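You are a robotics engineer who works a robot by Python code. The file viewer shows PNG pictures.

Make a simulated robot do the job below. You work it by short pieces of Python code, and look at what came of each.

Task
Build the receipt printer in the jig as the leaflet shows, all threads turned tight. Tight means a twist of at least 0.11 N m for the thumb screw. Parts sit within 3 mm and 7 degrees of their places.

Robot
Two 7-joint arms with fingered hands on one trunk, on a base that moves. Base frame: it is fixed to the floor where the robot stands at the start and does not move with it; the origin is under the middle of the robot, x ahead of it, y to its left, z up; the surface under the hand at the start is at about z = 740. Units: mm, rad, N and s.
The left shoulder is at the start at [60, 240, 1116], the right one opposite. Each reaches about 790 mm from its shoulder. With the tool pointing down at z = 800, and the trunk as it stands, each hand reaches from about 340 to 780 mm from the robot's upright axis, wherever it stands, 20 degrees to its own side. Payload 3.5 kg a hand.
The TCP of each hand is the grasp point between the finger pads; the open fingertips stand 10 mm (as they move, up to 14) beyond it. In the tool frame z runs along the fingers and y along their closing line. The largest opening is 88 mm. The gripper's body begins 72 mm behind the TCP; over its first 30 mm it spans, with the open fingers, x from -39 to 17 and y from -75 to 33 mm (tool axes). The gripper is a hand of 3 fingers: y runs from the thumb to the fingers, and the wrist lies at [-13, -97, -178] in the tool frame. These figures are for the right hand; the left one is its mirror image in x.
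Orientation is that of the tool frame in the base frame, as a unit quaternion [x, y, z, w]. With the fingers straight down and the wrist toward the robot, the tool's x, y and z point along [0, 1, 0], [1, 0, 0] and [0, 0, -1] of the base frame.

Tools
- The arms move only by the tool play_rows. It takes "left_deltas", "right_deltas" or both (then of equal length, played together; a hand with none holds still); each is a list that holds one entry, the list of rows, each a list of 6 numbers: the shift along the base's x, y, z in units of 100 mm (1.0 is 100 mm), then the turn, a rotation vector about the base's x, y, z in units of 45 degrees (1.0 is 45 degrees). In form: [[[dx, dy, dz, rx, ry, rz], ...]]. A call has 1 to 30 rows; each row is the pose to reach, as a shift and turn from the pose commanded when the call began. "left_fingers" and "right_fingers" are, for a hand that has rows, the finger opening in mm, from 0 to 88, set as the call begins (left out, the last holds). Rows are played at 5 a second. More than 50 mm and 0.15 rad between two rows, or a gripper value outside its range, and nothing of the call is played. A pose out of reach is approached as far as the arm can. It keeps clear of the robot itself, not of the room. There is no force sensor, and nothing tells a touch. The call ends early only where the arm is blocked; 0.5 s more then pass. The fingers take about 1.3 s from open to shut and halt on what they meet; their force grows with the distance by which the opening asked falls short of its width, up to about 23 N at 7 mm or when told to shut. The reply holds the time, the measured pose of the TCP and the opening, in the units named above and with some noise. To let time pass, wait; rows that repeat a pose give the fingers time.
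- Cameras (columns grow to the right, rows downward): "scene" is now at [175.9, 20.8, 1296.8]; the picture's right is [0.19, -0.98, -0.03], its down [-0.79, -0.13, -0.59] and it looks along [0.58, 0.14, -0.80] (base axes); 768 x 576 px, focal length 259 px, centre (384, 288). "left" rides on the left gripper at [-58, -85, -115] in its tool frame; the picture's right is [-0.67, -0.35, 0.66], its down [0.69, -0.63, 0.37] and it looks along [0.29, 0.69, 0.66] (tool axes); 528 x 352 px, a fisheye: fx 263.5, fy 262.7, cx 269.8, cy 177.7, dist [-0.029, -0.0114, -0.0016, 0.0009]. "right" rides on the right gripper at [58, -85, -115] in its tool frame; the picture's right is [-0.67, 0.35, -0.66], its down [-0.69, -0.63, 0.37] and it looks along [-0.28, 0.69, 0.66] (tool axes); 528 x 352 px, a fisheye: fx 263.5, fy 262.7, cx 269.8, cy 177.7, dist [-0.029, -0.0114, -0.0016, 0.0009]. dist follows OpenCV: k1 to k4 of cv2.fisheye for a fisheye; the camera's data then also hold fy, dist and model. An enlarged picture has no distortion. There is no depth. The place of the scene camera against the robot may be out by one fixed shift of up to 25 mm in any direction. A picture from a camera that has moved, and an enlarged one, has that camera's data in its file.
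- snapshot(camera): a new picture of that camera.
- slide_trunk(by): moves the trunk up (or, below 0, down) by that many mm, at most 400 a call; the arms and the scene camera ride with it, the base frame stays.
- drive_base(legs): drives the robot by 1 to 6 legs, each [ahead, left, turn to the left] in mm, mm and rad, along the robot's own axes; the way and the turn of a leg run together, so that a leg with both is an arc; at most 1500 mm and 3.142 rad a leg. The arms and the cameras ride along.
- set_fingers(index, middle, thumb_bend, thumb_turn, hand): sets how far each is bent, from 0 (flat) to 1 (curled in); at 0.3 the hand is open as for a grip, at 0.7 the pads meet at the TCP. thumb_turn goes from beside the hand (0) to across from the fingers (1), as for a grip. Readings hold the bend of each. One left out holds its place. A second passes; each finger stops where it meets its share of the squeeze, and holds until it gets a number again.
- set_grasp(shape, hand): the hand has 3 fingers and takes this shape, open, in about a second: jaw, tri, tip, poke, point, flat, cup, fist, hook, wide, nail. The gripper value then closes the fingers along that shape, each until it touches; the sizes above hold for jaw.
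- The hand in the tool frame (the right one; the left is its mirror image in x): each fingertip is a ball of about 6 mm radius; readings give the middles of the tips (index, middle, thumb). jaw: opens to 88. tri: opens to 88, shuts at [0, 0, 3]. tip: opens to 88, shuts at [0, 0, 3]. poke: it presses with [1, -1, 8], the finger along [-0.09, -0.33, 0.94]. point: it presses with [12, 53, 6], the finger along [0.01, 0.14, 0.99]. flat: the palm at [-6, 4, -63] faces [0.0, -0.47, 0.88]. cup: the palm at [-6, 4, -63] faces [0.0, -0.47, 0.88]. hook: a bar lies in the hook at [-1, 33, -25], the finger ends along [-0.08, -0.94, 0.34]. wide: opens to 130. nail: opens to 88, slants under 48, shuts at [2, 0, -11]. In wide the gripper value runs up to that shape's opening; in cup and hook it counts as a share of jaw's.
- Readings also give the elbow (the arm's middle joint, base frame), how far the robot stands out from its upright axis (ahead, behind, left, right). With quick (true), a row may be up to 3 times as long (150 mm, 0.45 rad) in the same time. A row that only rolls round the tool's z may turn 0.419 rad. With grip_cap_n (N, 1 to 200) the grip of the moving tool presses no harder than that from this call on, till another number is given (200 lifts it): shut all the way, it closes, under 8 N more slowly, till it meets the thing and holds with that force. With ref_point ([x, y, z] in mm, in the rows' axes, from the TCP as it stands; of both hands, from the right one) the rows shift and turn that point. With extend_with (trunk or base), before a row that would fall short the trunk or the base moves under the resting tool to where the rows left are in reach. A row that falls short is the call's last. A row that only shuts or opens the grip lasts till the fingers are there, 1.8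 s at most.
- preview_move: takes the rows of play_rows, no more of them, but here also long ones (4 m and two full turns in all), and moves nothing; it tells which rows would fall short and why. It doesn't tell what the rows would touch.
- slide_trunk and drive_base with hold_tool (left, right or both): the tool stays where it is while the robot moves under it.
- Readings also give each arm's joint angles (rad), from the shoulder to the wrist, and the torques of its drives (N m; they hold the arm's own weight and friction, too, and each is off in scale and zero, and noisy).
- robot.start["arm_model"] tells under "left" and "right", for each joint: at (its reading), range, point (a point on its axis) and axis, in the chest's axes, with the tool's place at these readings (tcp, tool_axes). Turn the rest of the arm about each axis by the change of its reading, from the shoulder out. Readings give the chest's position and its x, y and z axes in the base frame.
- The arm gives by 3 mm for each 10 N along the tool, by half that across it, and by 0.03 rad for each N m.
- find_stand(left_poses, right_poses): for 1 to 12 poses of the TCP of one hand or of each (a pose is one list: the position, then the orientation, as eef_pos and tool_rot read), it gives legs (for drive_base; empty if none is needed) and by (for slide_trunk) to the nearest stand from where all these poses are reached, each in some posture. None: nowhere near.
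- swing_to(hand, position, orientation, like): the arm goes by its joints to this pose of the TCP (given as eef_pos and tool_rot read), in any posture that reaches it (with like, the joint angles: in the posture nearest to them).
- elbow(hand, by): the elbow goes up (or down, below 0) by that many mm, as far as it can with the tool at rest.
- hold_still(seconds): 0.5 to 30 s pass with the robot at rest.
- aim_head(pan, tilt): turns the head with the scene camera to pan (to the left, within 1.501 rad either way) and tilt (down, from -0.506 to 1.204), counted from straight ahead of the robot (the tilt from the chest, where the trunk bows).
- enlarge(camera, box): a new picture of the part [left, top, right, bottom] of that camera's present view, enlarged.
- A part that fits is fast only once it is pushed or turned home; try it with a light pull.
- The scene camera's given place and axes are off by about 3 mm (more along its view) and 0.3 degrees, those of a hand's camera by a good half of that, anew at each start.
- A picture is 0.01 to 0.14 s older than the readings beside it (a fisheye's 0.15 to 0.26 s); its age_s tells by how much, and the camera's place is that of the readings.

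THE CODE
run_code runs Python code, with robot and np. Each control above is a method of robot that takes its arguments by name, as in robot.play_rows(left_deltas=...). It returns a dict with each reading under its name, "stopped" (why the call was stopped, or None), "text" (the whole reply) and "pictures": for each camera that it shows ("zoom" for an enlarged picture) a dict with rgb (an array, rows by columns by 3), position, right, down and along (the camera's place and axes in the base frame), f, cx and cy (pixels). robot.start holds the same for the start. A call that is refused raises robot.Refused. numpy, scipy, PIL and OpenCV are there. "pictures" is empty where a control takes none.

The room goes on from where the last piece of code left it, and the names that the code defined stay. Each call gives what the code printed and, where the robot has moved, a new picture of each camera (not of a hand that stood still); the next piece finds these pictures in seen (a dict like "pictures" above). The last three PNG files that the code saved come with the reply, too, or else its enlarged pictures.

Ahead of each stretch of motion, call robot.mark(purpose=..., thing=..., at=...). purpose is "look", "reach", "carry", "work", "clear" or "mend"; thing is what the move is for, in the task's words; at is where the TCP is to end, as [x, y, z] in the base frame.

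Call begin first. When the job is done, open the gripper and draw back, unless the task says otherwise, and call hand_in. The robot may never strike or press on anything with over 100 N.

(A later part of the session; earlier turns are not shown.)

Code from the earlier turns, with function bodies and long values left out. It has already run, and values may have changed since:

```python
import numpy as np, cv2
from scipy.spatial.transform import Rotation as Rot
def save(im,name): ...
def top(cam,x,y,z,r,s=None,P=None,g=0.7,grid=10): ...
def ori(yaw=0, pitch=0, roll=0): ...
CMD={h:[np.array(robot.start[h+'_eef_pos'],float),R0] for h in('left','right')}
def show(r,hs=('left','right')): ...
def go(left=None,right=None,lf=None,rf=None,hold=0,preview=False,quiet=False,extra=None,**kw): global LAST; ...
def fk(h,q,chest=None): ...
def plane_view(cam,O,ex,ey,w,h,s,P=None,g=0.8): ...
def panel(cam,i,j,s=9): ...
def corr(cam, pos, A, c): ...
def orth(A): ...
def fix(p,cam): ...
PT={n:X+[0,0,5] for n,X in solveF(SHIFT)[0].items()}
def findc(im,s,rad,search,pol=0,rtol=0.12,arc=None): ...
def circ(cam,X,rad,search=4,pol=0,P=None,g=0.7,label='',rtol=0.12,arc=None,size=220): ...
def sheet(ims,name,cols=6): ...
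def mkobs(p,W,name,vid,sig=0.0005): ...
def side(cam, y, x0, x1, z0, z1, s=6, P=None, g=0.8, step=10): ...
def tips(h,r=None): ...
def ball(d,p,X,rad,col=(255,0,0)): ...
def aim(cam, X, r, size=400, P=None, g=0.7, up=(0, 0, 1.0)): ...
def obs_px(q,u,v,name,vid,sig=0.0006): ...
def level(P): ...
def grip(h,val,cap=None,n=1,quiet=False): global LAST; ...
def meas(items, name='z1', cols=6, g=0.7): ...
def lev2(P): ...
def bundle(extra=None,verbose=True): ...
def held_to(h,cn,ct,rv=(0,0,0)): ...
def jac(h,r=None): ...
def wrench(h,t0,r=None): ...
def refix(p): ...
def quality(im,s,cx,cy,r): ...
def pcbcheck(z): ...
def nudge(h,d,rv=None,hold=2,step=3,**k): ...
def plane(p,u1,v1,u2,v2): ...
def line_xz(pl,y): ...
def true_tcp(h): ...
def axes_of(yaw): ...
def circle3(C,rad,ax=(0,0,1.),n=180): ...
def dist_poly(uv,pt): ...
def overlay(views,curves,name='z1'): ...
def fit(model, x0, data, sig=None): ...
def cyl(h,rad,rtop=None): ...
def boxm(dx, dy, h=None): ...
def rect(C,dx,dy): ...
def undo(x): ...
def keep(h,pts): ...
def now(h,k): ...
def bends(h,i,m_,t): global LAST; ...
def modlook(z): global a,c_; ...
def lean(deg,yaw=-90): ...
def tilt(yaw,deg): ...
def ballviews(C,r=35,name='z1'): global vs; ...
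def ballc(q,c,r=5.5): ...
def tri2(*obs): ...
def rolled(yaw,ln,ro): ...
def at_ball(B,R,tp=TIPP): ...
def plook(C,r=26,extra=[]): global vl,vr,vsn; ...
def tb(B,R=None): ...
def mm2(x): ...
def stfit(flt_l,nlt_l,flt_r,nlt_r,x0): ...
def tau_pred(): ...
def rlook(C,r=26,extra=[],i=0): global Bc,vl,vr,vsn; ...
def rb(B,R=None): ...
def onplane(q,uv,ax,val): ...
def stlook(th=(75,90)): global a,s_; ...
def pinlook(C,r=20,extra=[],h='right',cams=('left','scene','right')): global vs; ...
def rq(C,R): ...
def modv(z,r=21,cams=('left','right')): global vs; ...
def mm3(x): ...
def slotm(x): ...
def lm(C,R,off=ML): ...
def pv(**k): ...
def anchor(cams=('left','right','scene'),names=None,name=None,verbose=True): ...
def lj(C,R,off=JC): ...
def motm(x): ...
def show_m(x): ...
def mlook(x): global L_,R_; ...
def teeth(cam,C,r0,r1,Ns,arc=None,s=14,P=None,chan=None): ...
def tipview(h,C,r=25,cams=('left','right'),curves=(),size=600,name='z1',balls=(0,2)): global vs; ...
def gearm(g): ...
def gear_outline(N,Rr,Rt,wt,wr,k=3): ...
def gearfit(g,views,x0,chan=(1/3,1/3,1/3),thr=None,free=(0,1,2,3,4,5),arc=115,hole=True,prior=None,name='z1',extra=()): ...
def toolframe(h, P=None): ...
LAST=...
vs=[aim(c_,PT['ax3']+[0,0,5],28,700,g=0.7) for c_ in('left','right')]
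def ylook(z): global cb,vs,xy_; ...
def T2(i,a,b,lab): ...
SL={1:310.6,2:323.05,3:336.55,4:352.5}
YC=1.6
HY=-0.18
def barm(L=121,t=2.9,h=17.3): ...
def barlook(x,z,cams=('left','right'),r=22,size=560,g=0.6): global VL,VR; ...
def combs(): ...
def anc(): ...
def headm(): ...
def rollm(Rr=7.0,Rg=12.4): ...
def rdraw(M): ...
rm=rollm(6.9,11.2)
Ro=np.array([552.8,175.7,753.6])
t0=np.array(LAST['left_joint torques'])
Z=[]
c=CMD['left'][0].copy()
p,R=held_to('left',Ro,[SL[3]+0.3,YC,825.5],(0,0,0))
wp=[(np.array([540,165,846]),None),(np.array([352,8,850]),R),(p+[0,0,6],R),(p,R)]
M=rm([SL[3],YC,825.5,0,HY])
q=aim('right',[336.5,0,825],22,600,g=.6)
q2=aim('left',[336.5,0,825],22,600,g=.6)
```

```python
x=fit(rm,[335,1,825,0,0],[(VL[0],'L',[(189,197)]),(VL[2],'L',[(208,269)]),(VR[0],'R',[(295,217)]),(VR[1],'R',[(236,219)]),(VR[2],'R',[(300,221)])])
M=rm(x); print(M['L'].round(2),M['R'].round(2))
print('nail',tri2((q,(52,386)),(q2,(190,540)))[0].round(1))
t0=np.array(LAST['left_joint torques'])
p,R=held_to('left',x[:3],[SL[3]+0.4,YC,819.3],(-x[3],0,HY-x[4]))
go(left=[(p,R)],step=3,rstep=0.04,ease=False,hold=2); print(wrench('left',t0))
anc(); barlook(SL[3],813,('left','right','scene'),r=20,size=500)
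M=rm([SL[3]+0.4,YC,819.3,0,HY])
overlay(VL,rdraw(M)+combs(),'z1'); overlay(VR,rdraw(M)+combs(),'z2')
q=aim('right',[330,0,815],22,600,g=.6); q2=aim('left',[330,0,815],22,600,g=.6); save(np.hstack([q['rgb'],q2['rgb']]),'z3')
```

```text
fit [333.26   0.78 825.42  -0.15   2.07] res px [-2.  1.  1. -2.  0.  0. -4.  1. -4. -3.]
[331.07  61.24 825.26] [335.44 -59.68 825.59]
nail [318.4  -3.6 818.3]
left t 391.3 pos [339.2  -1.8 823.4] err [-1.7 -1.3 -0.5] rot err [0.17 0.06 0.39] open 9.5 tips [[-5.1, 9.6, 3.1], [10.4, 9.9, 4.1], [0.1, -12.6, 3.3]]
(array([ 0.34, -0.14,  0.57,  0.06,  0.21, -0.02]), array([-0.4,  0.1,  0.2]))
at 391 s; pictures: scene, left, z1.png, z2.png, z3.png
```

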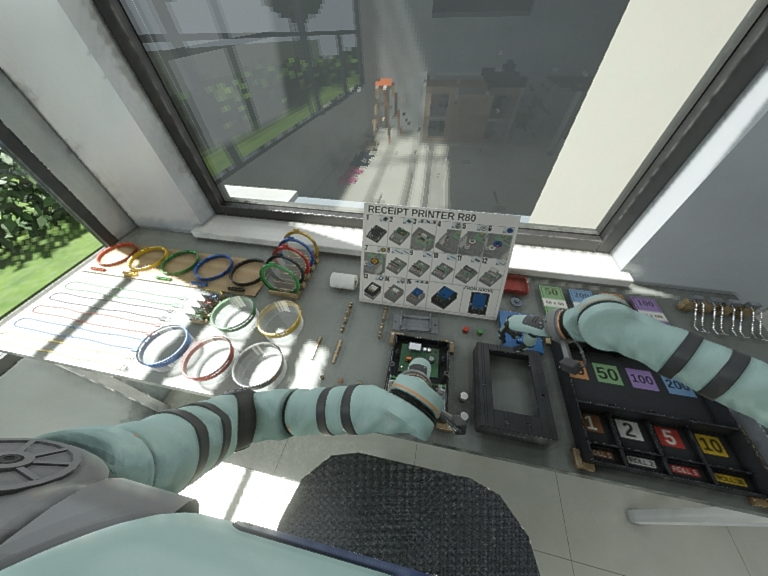

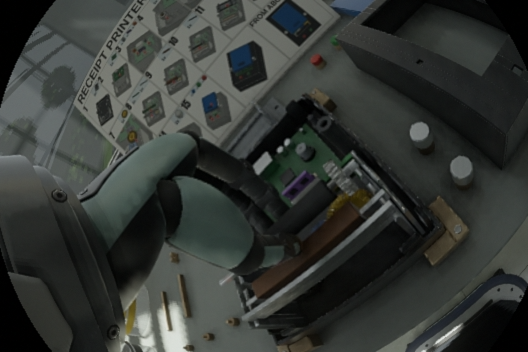

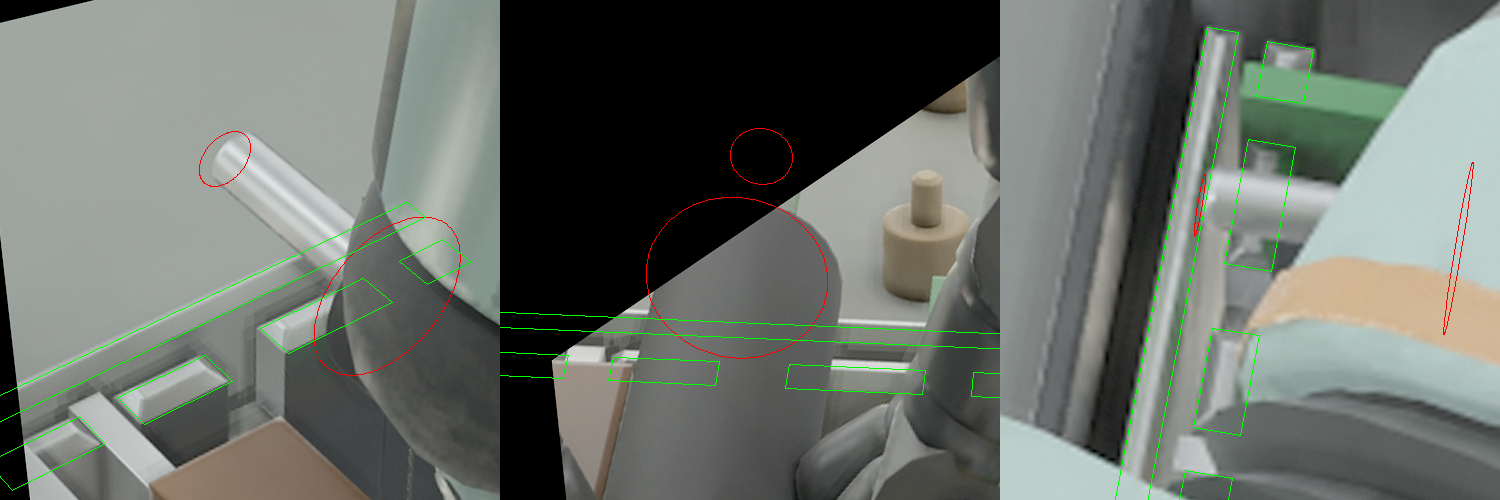

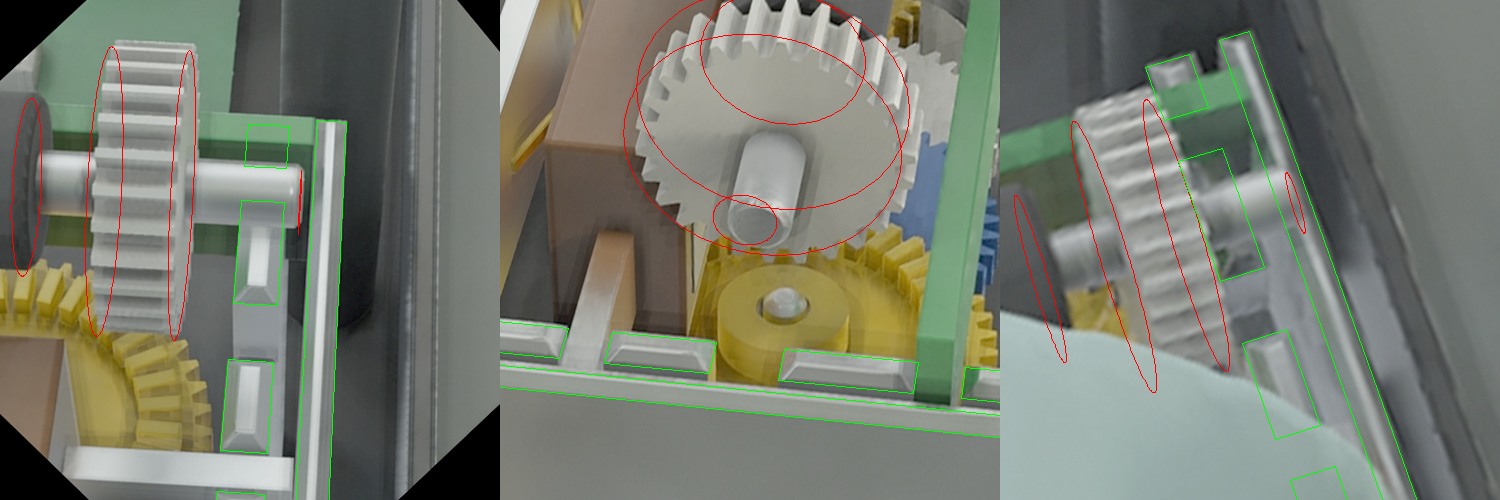

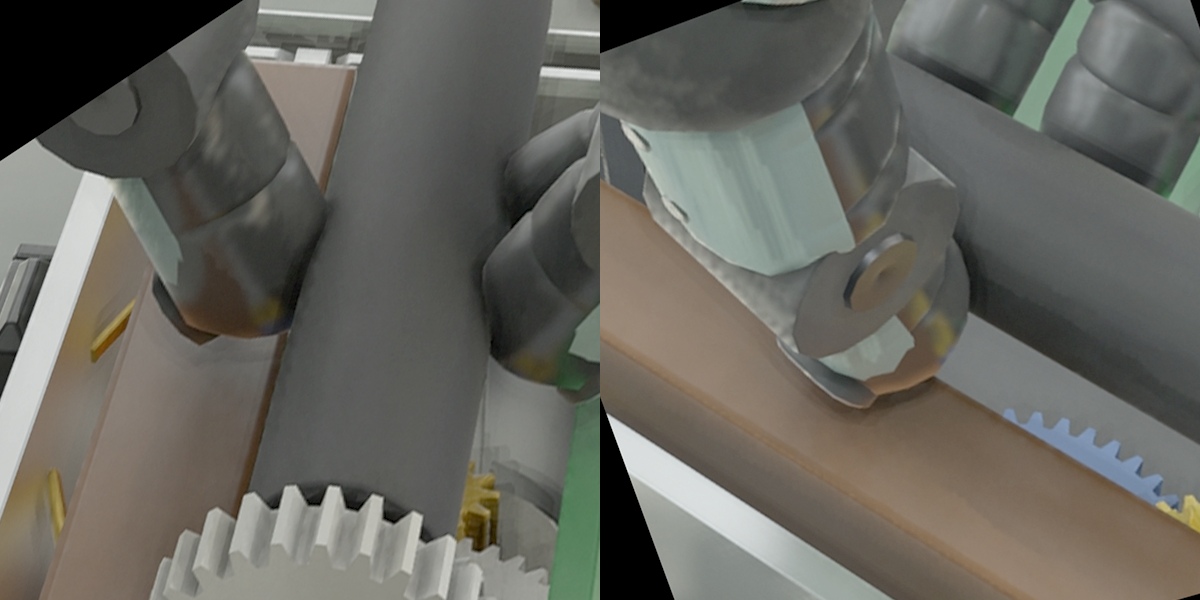

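```python
nudge('left',[-0.9,0.3,-1.4],hold=2); print(wrench('left',t0))
anc(); barlook(SL[3],812,('left','right','scene'),r=20,size=500)
M=rm([SL[3]+0.2,YC,817.9,0,HY])
overlay(VL,rdraw(M)+combs(),'z1'); overlay(VR,rdraw(M)+combs(),'z2')
```

```text
left t 392.0 pos [339.3  -0.2 822.2] err [-0.7 -0.  -0.3] rot err [0.01 0.06 0.39] open 9.5 tips [[-5.1, 9.6, 3.1], [10.4, 9.9, 4.1], [0.1, -12.6, 3.3]]
   torques [6.53, -1.85, 3.16, 4.57, -0.36, -0.29, 0.09]
(array([ 0.46, -0.32, -0.72, -0.01,  0.06, -0.06]), array([ 0.1, -0.4, -0.8]))
at 392 s; pictures: scene, z1.png, z2.png
```

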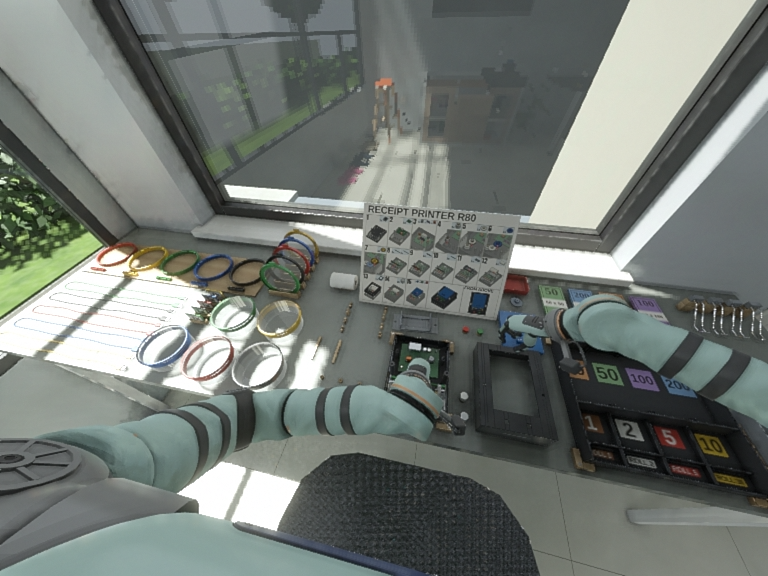

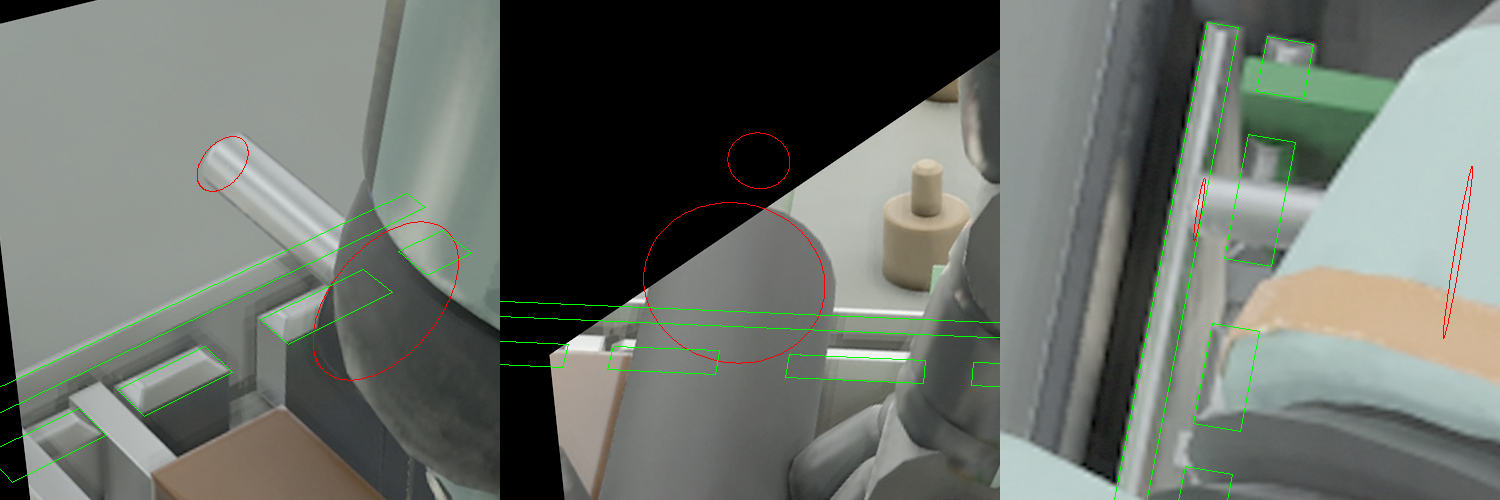

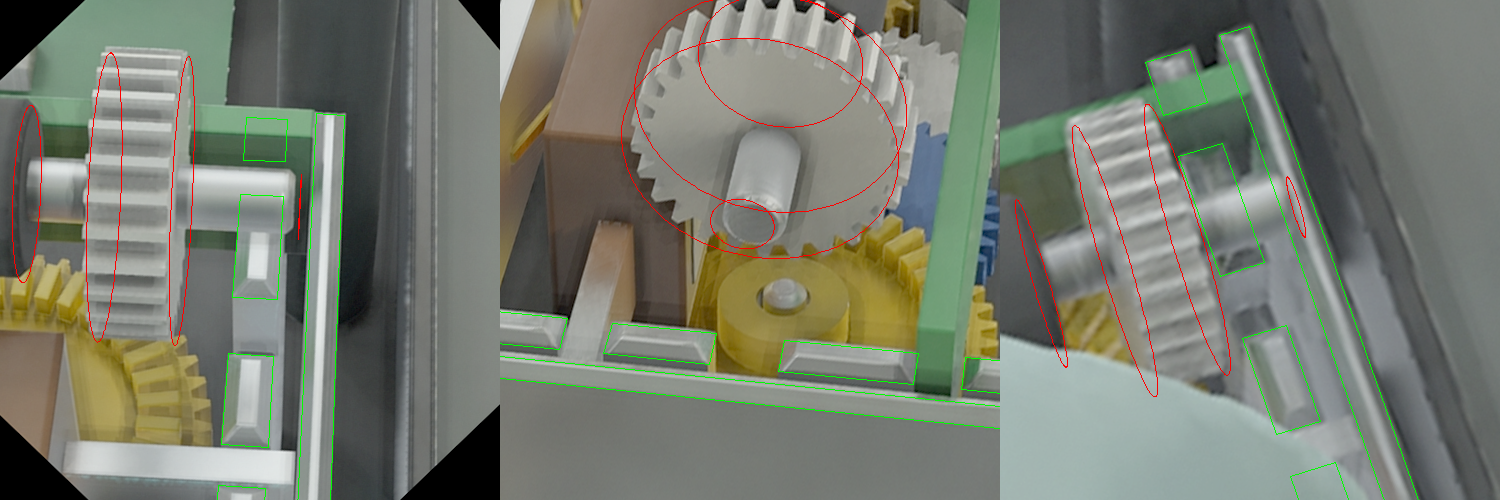

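```python
c=CMD['left'][0].copy()
go(left=[(c+[-0.3,-0.1,0],None)],lf=17,n=1,ease=False,hold=4)
anc(); barlook(SL[3],800,('left','right','scene'),r=20,size=500)
M=rm([SL[3],YC,797,0,HY])
overlay(VL,rdraw(M),'z1'); overlay(VR,rdraw(M),'z2')
```

```text
left t 393.8 pos [339.4  -0.2 822.4] err [-0.3  0.1 -0.1] rot err [0.01 0.06 0.39] open 15.1 tips [[-5.7, 14.4, 2.6], [9.6, 15.2, 4.7], [-0.3, -15.2, 3.0]]
at 394 s; pictures: scene, left, z1.png, z2.png
```

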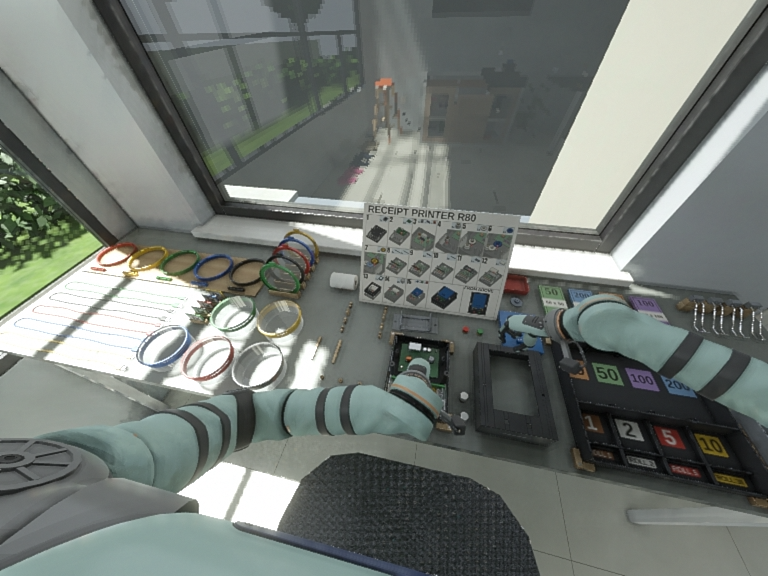

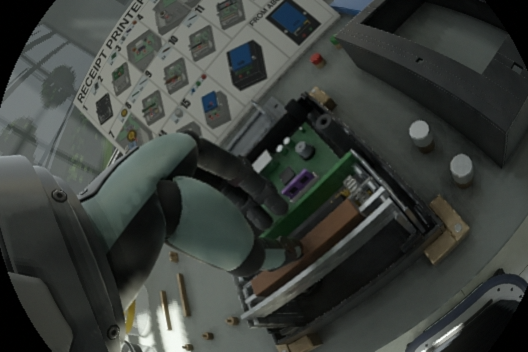

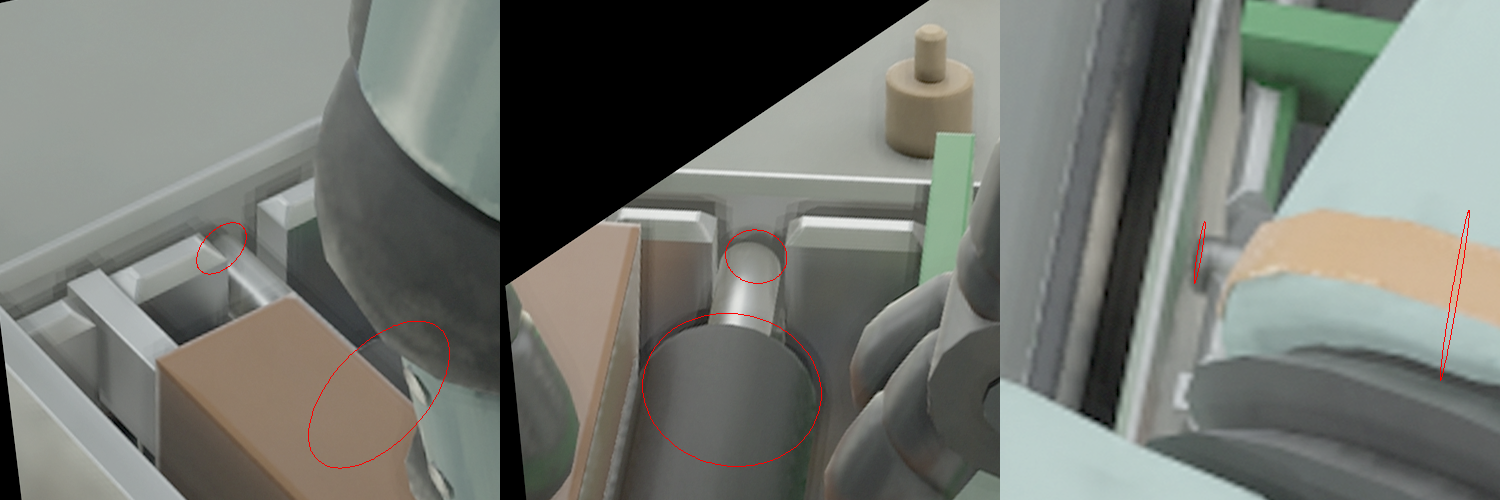

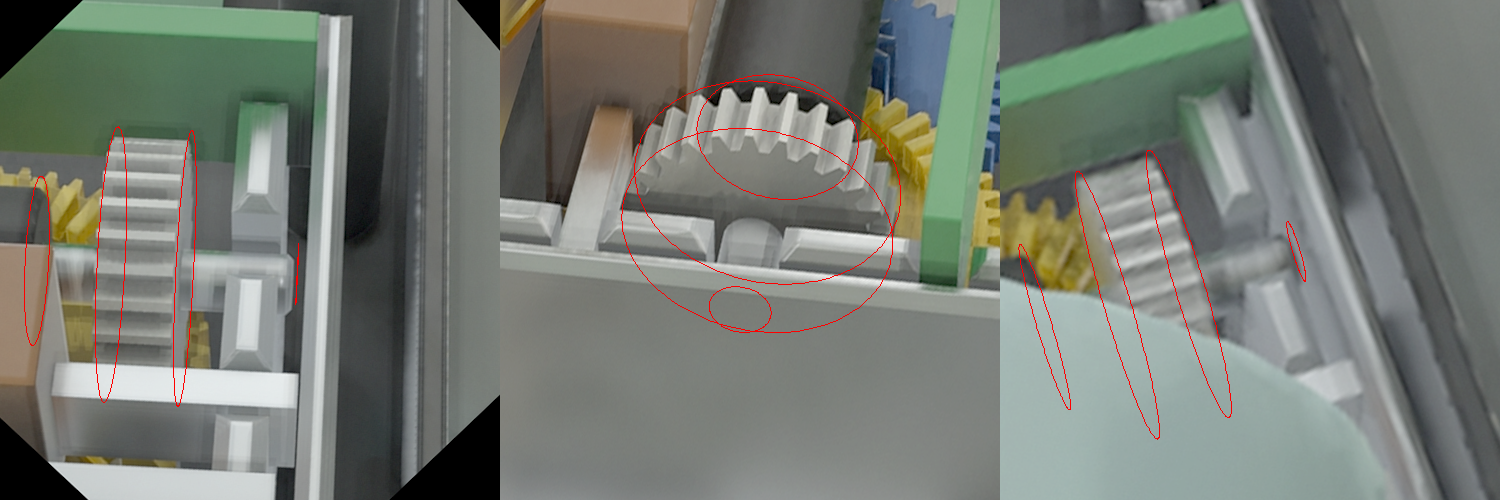

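```python
anc()
VC3=[aim(c_,[553,25,750],75,760,g=0.6) for c_ in('right','scene','left')]
save(np.hstack([q['rgb'] for q in VC3[:2]]),'z1'); save(VC3[2]['rgb'],'z2')
im,p=top('scene',553,25,742,75,s=6,g=0.6); save(im,'z3')
```

```text
at 394 s; pictures: z1.png, z2.png, z3.png
```

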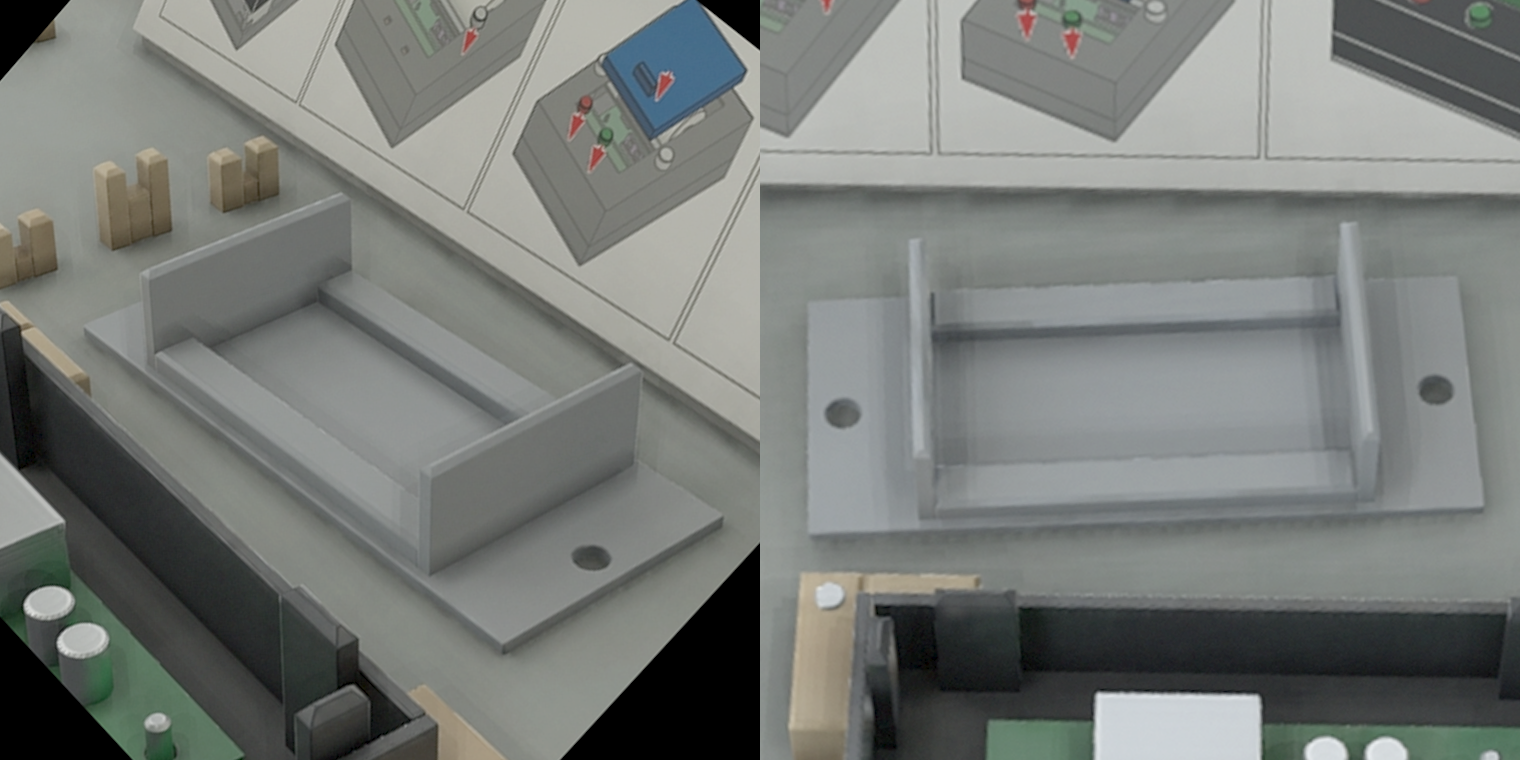

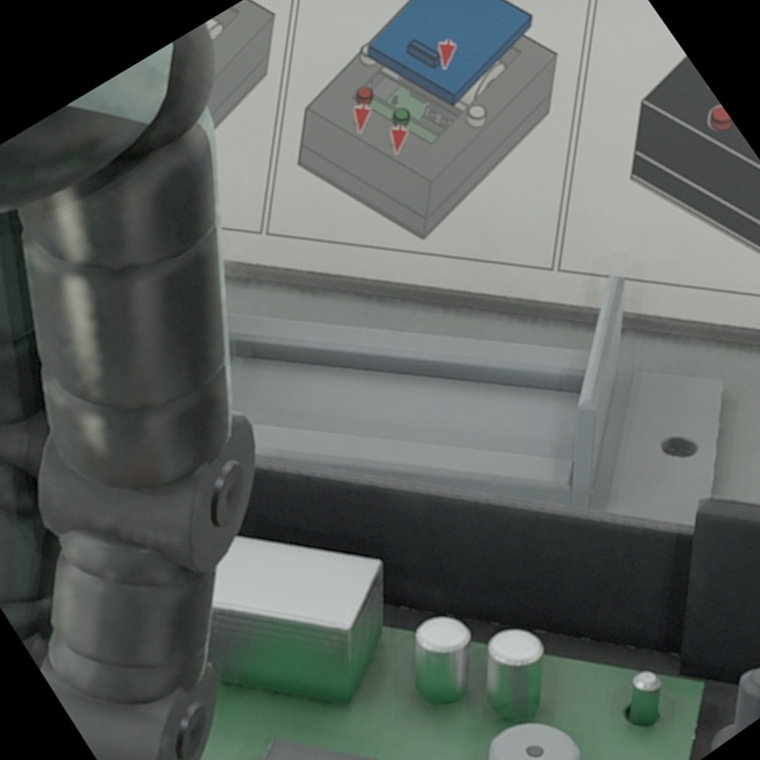

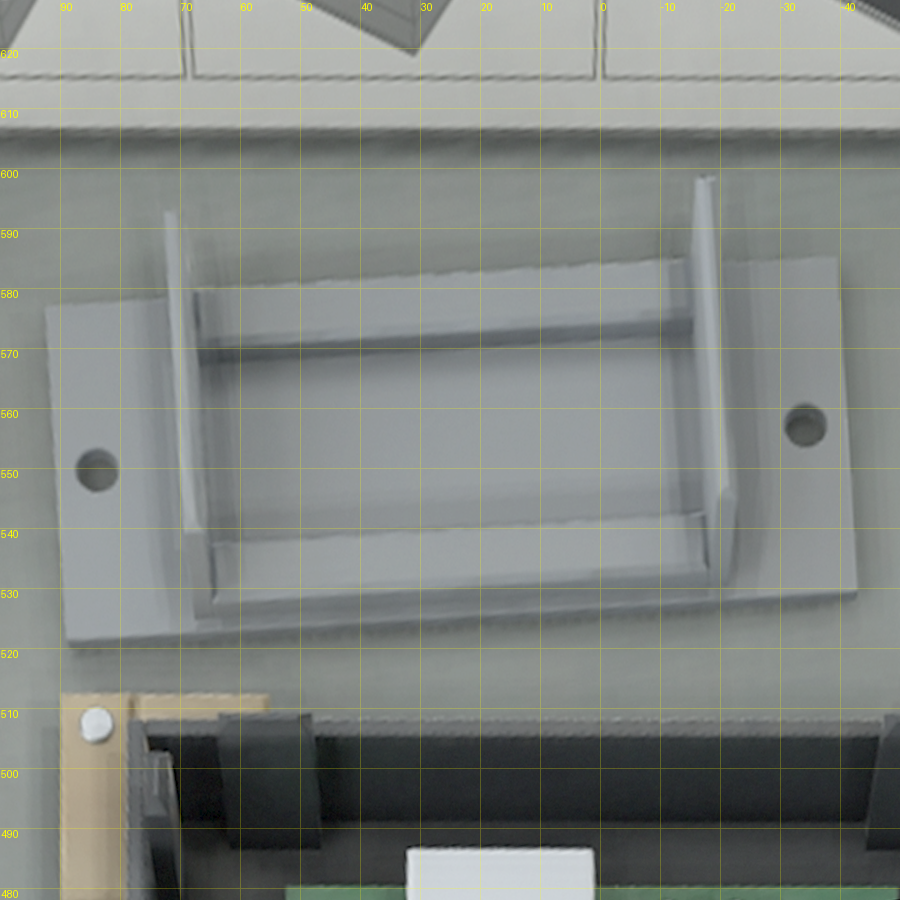

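```python
VA=[VC3[0]]; VB=[VC3[1]]
for lab,a,b in [('Rwall top front',(423,466),(612,430)),('Rwall top rear',(637,365),(590,223)),('Lwall top front',(145,271),(160,452)),('Lwall top rear',(345,194),(156,239)),('plate FR',(503,646),(723,507)),('plate BR',(724,515),(697,277)),('plate FL',(85,327),(50,532)),('Rwall foot front outer',(430,573),(617,499)),('lip top front L',(158,352),(177,501))]: T2(0,a,b,lab)
o,_=meas([('crR',PT['crR'],3.45,1,['right','scene'],2),('crL',np.array([549.7,83.9,741.8]),3.45,1,['scene'],2),('cpL',PT['cpL']+[0,0.5,0],1.9,-1,['right','scene'],2),('cpR',PT['cpR']+[0,.5,0],1.9,-1,['right','scene','left'],2)],name='z1')
v2=[aim('right',[436.7,y,776],16,500,g=.6) for y in(61,-57)]; save(np.hstack([q['rgb'] for q in v2]),'z2')
```

```text
Rwall top front [530.2 -19.6 766. ] 0.63
Rwall top rear [581.9 -16.4 764.1] 0.26
Lwall top front [525.2  66.4 764.9] 0.13
Lwall top rear [576.4  69.6 764.2] 0.09
plate FR [529.8 -42.6 741.1] 0.05
plate BR [585.3 -39.2 741.6] 0.14
plate FL [521.8  88.7 741.3] 0.12
Rwall foot front outer [529.9 -21.7 743.3] 0.05
lip top front L [525.6  63.9 746.8] 0.32
crR tri [557.05 -34.21 741.72] [0.01, 0.01] | at z 741.6 r(557.10 -34.15 r3.46) s(557.11 -34.22 r3.54)
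crL at z 741.8 s(549.59 83.79 r3.53)
cpL tri [437.31  61.3  785.9 ] [0.79, 0.79] | at z 785.2 r(438.45 63.10 r1.54) s(436.79 61.27 r2.14)
cpR tri [436.75 -57.6  785.33] [0.28, 0.34, 0.08] | at z 785.6 r(436.33 -57.98 r1.53) s(436.98 -57.53 r2.03) l(436.30 -57.65 r1.67)
at 394 s; pictures: z1.png, z2.png
```

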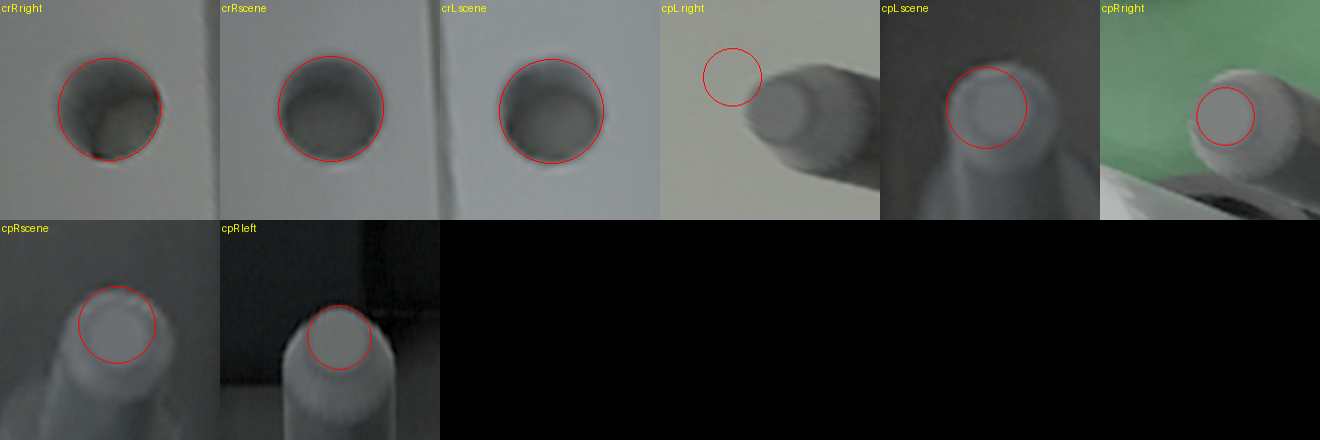

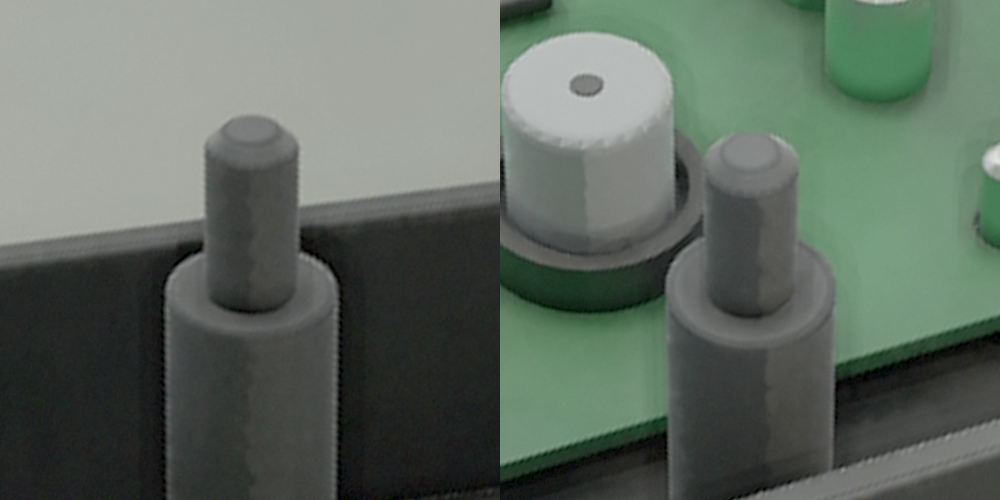

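```python
CR=np.array([553.3,24.8,741.7]); CRY=3.62
PT['cpL']=np.array([436.75,60.9,785.4]); PT['cpR']=np.array([436.55,-57.4,785.4]); CP=(PT['cpL']+PT['cpR'])/2
RC=ori(-90+CRY,0,0); c=CMD['left'][0].copy()
wp=[(c+[0,0,22],None),(np.array([400,10,862]),ori(-25)),(np.array([540,22,850]),RC),(np.array([556,25,810]),RC)]
pv(left=wp,blend=16,rstep=0.14)
pv(left=wp+[(np.array([556,25,762]),RC),(np.array([556,25,830]),RC),(np.array([440,2,830]),ori(-90)),(np.array([440,2,795]),ori(-90))],blend=0,step=150,rstep=0.4)
print(LAST['left_joint angles'],LAST["left joints allow a turn about the tool's z of"])
```

```text
every row is in reach
every row is in reach
[0.515, 0.295, -1.143, 2.026, 0.579, -2.128, 2.005] [1.571, -0.698]
at 394 s; pictures: scene
```

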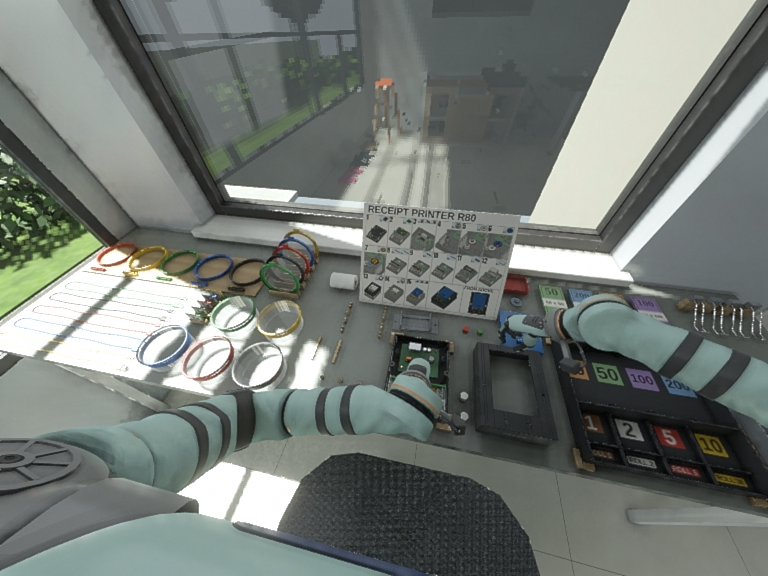

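```python
gx=CR+RC.apply([6,0,0])*[1,1,0]
wp=[(c+[0,0,22],None),(np.array([400,10,862]),ori(-25)),(np.array([540,22,845]),RC),(np.array([gx[0],gx[1],800]),RC)]
robot.mark(purpose='reach',thing='paper cradle',at=list(wp[-1][0]))
go(left=wp,blend=16,rstep=0.14,lf=88)
LAST=robot.set_grasp(shape='wide',hand='left'); show(LAST,['left'])
anchor(verbose=False)
v2=[aim(c_,[335,0,800],70,700,g=0.6) for c_ in('right','scene')]; save(np.hstack([q['rgb'] for q in v2]),'z2')
tp=tipview('left',CR+[0,0,25],85,cams=('left','right'),balls=(0,1,2),size=700)
```

```text
left t 397.7 pos [559.3  24.4 800. ] err [ 0.  -0.8  0. ] rot err [-0.11 -0.    0.28] open 88.1 tips [[-5.1, 49.8, 2.9], [8.9, 50.2, 3.4], [-0.2, -50.1, 1.0]]
left t 398.6 pos [559.3  24.3 799.9] err [ 0.  -0.9 -0.1] rot err [-0.11 -0.    0.28] open 120.0 tips [[-5.3, 68.1, -7.1], [8.8, 69.6, -10.2], [2.1, -70.1, -11.9]]
true tcp [559.3  24.3 799.9] tips [[558.6, -44.0, 807.1], [572.8, -44.5, 810.2], [556.6, 94.4, 811.7]]
at 399 s; pictures: scene, left, z2.png, z1.png
```

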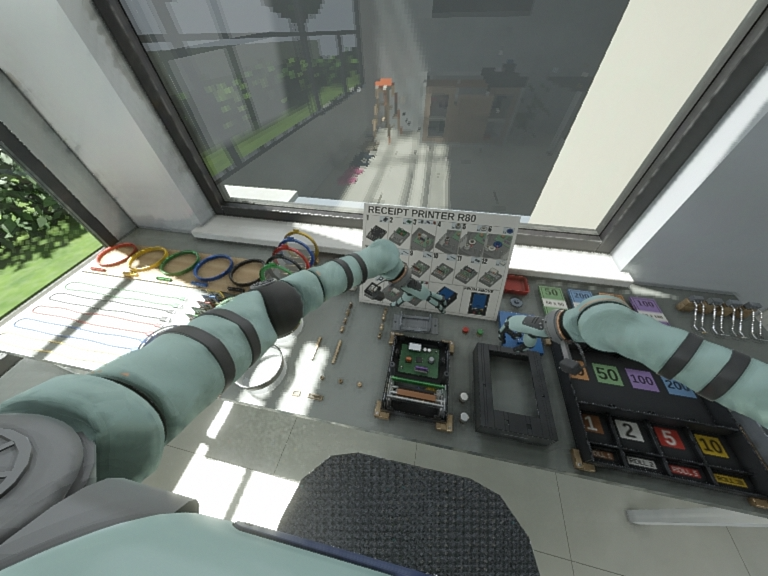

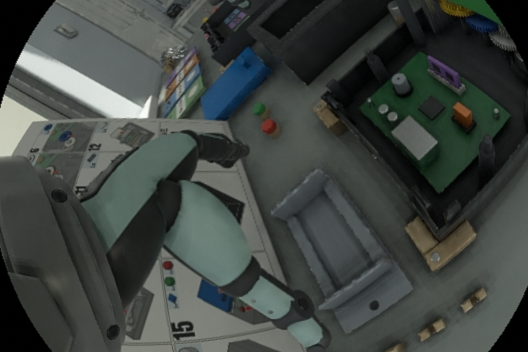

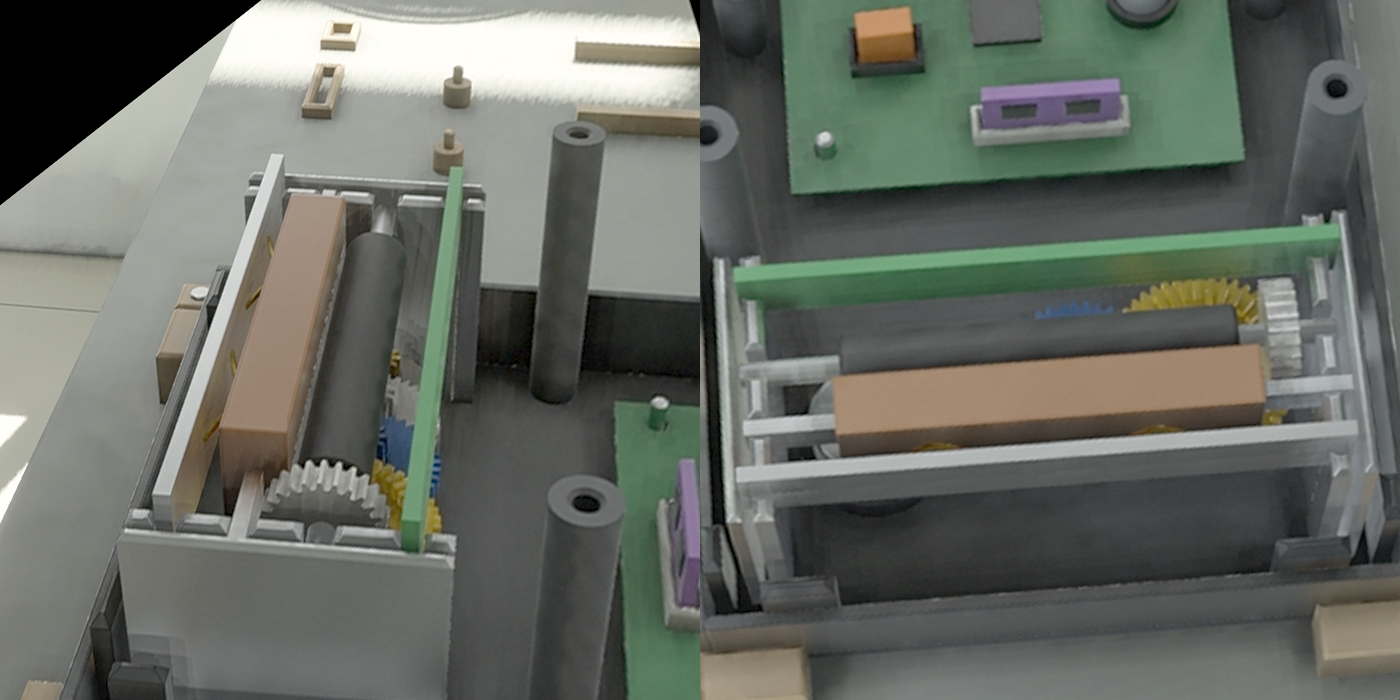

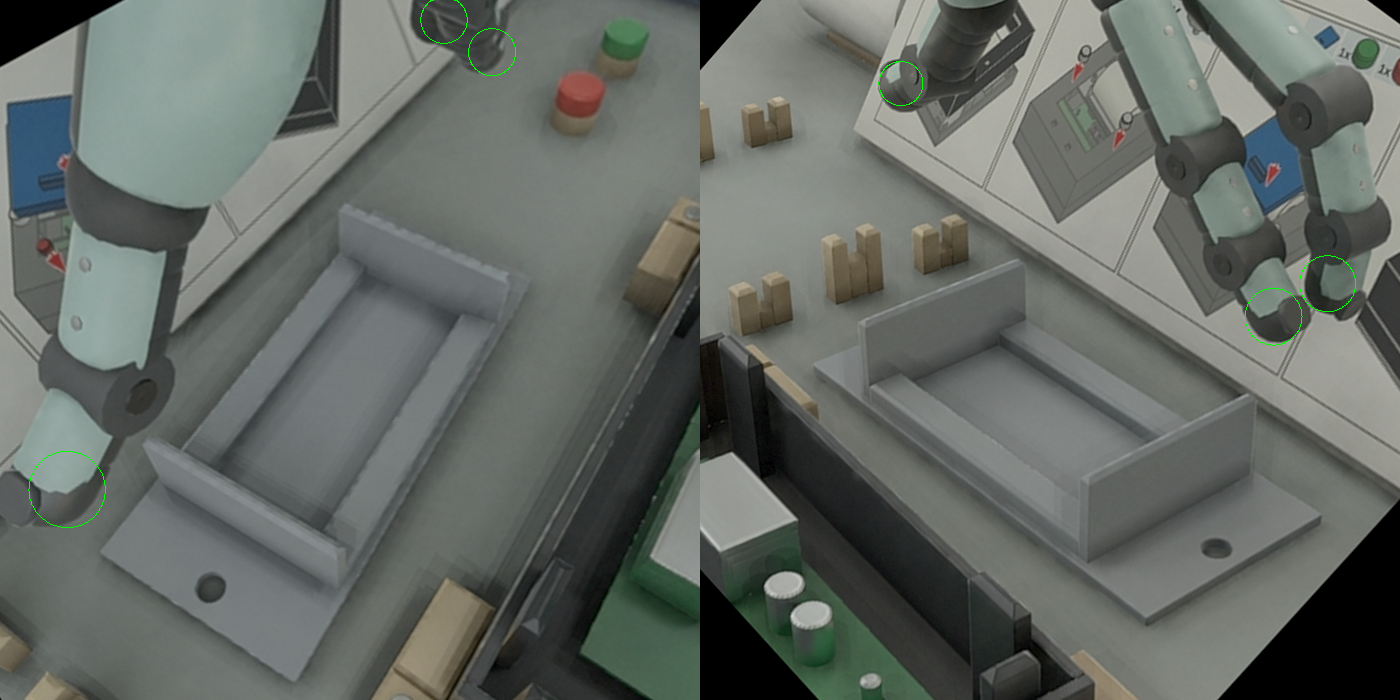

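```python
t0=np.array(LAST['left_joint torques'])
go(left=[(np.array([gx[0],gx[1],764.0]),RC)],lf=100,step=10,hold=2); print(wrench('left',t0))
anchor(verbose=True)
def cradlem():
    def m(x):
        C=np.array(x[:3]); R=Rot.from_euler('xyz',x[3:6],degrees=True); f=lambda a,b,c:C+R.apply([a,b,c]); a=R.apply([0,0,1.])
        d=dict(hL=f(0,59.1,0),hR=f(0,-59.1,0),cL=circle3(f(0,59.1,0),3.5,a),cR=circle3(f(0,-59.1,0),3.5,a),c=C,FL=f(-27.8,65.8,0),FR=f(-27.8,-65.8,0),BL=f(27.8,65.8,0),BR=f(27.8,-65.8,0))
        d['plate']=np.array([d[k] for k in('FL','FR','BR','BL','FL')])
        for s,b in(('L',1),('R',-1)):
            d['w'+s]=np.array([f(-26.5,b*44.5,0),f(-26.5,b*44.5,22),f(26.5,b*44.5,22),f(26.5,b*44.5,0),f(-26.5,b*44.5,0)])
        return d
    return m
cm=cradlem(); M=cm([*CR,0,0,CRY])
def cdraw(M): return [(M[k],(255,0,0)) for k in('cL','cR','plate','wL','wR')]
tp=tipview('left',CR+[0,0,15],70,cams=('left','right'),balls=(0,1,2),size=760,curves=cdraw(M))
q=aim('scene',CR+[0,0,15],70,760); overlay([q],cdraw(M)+[(circle3(X,5.7,q['along']),(0,255,0)) for X in tp],'z2')
```

```text
left t 401.1 pos [559.9  24.2 763.8] err [ 0.6 -1.  -0.2] rot err [-0.11 -0.    0.28] open 99.7 tips [[-5.0, 55.0, -0.9], [8.8, 56.6, 0.1], [-0.2, -55.8, -2.8]]
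(array([17.4 , -3.58, -8.71, -0.34,  3.06, -1.69]), array([0.6, 0.1, 0.3]))
left anchors []
right anchors ['postR', 'nailBR', 'nailFL', 'nailFR', 'crR', 'screwA', 'screwB'] corr [-1.3  -0.78  0.78] [-0.3  0.2  1.7] res [0.05 0.04 0.11 0.08 0.02 0.03 0.26]
scene anchors ['postL', 'postR', 'nailBR', 'nailFL', 'nailFR', 'crR', 'screwA', 'screwB'] corr [-0.05  0.04 -0.12] [ 0.1 -0.3 -0.4] res [0.1  0.11 0.13 0.04 0.1  0.09 0.02 0.07]
true tcp [559.9  24.2 763.8] tips [[558.7, -31.0, 764.8], [572.5, -31.7, 763.8], [555.9, 79.9, 766.5]]
at 401 s; pictures: scene, left, z1.png, z2.png
```

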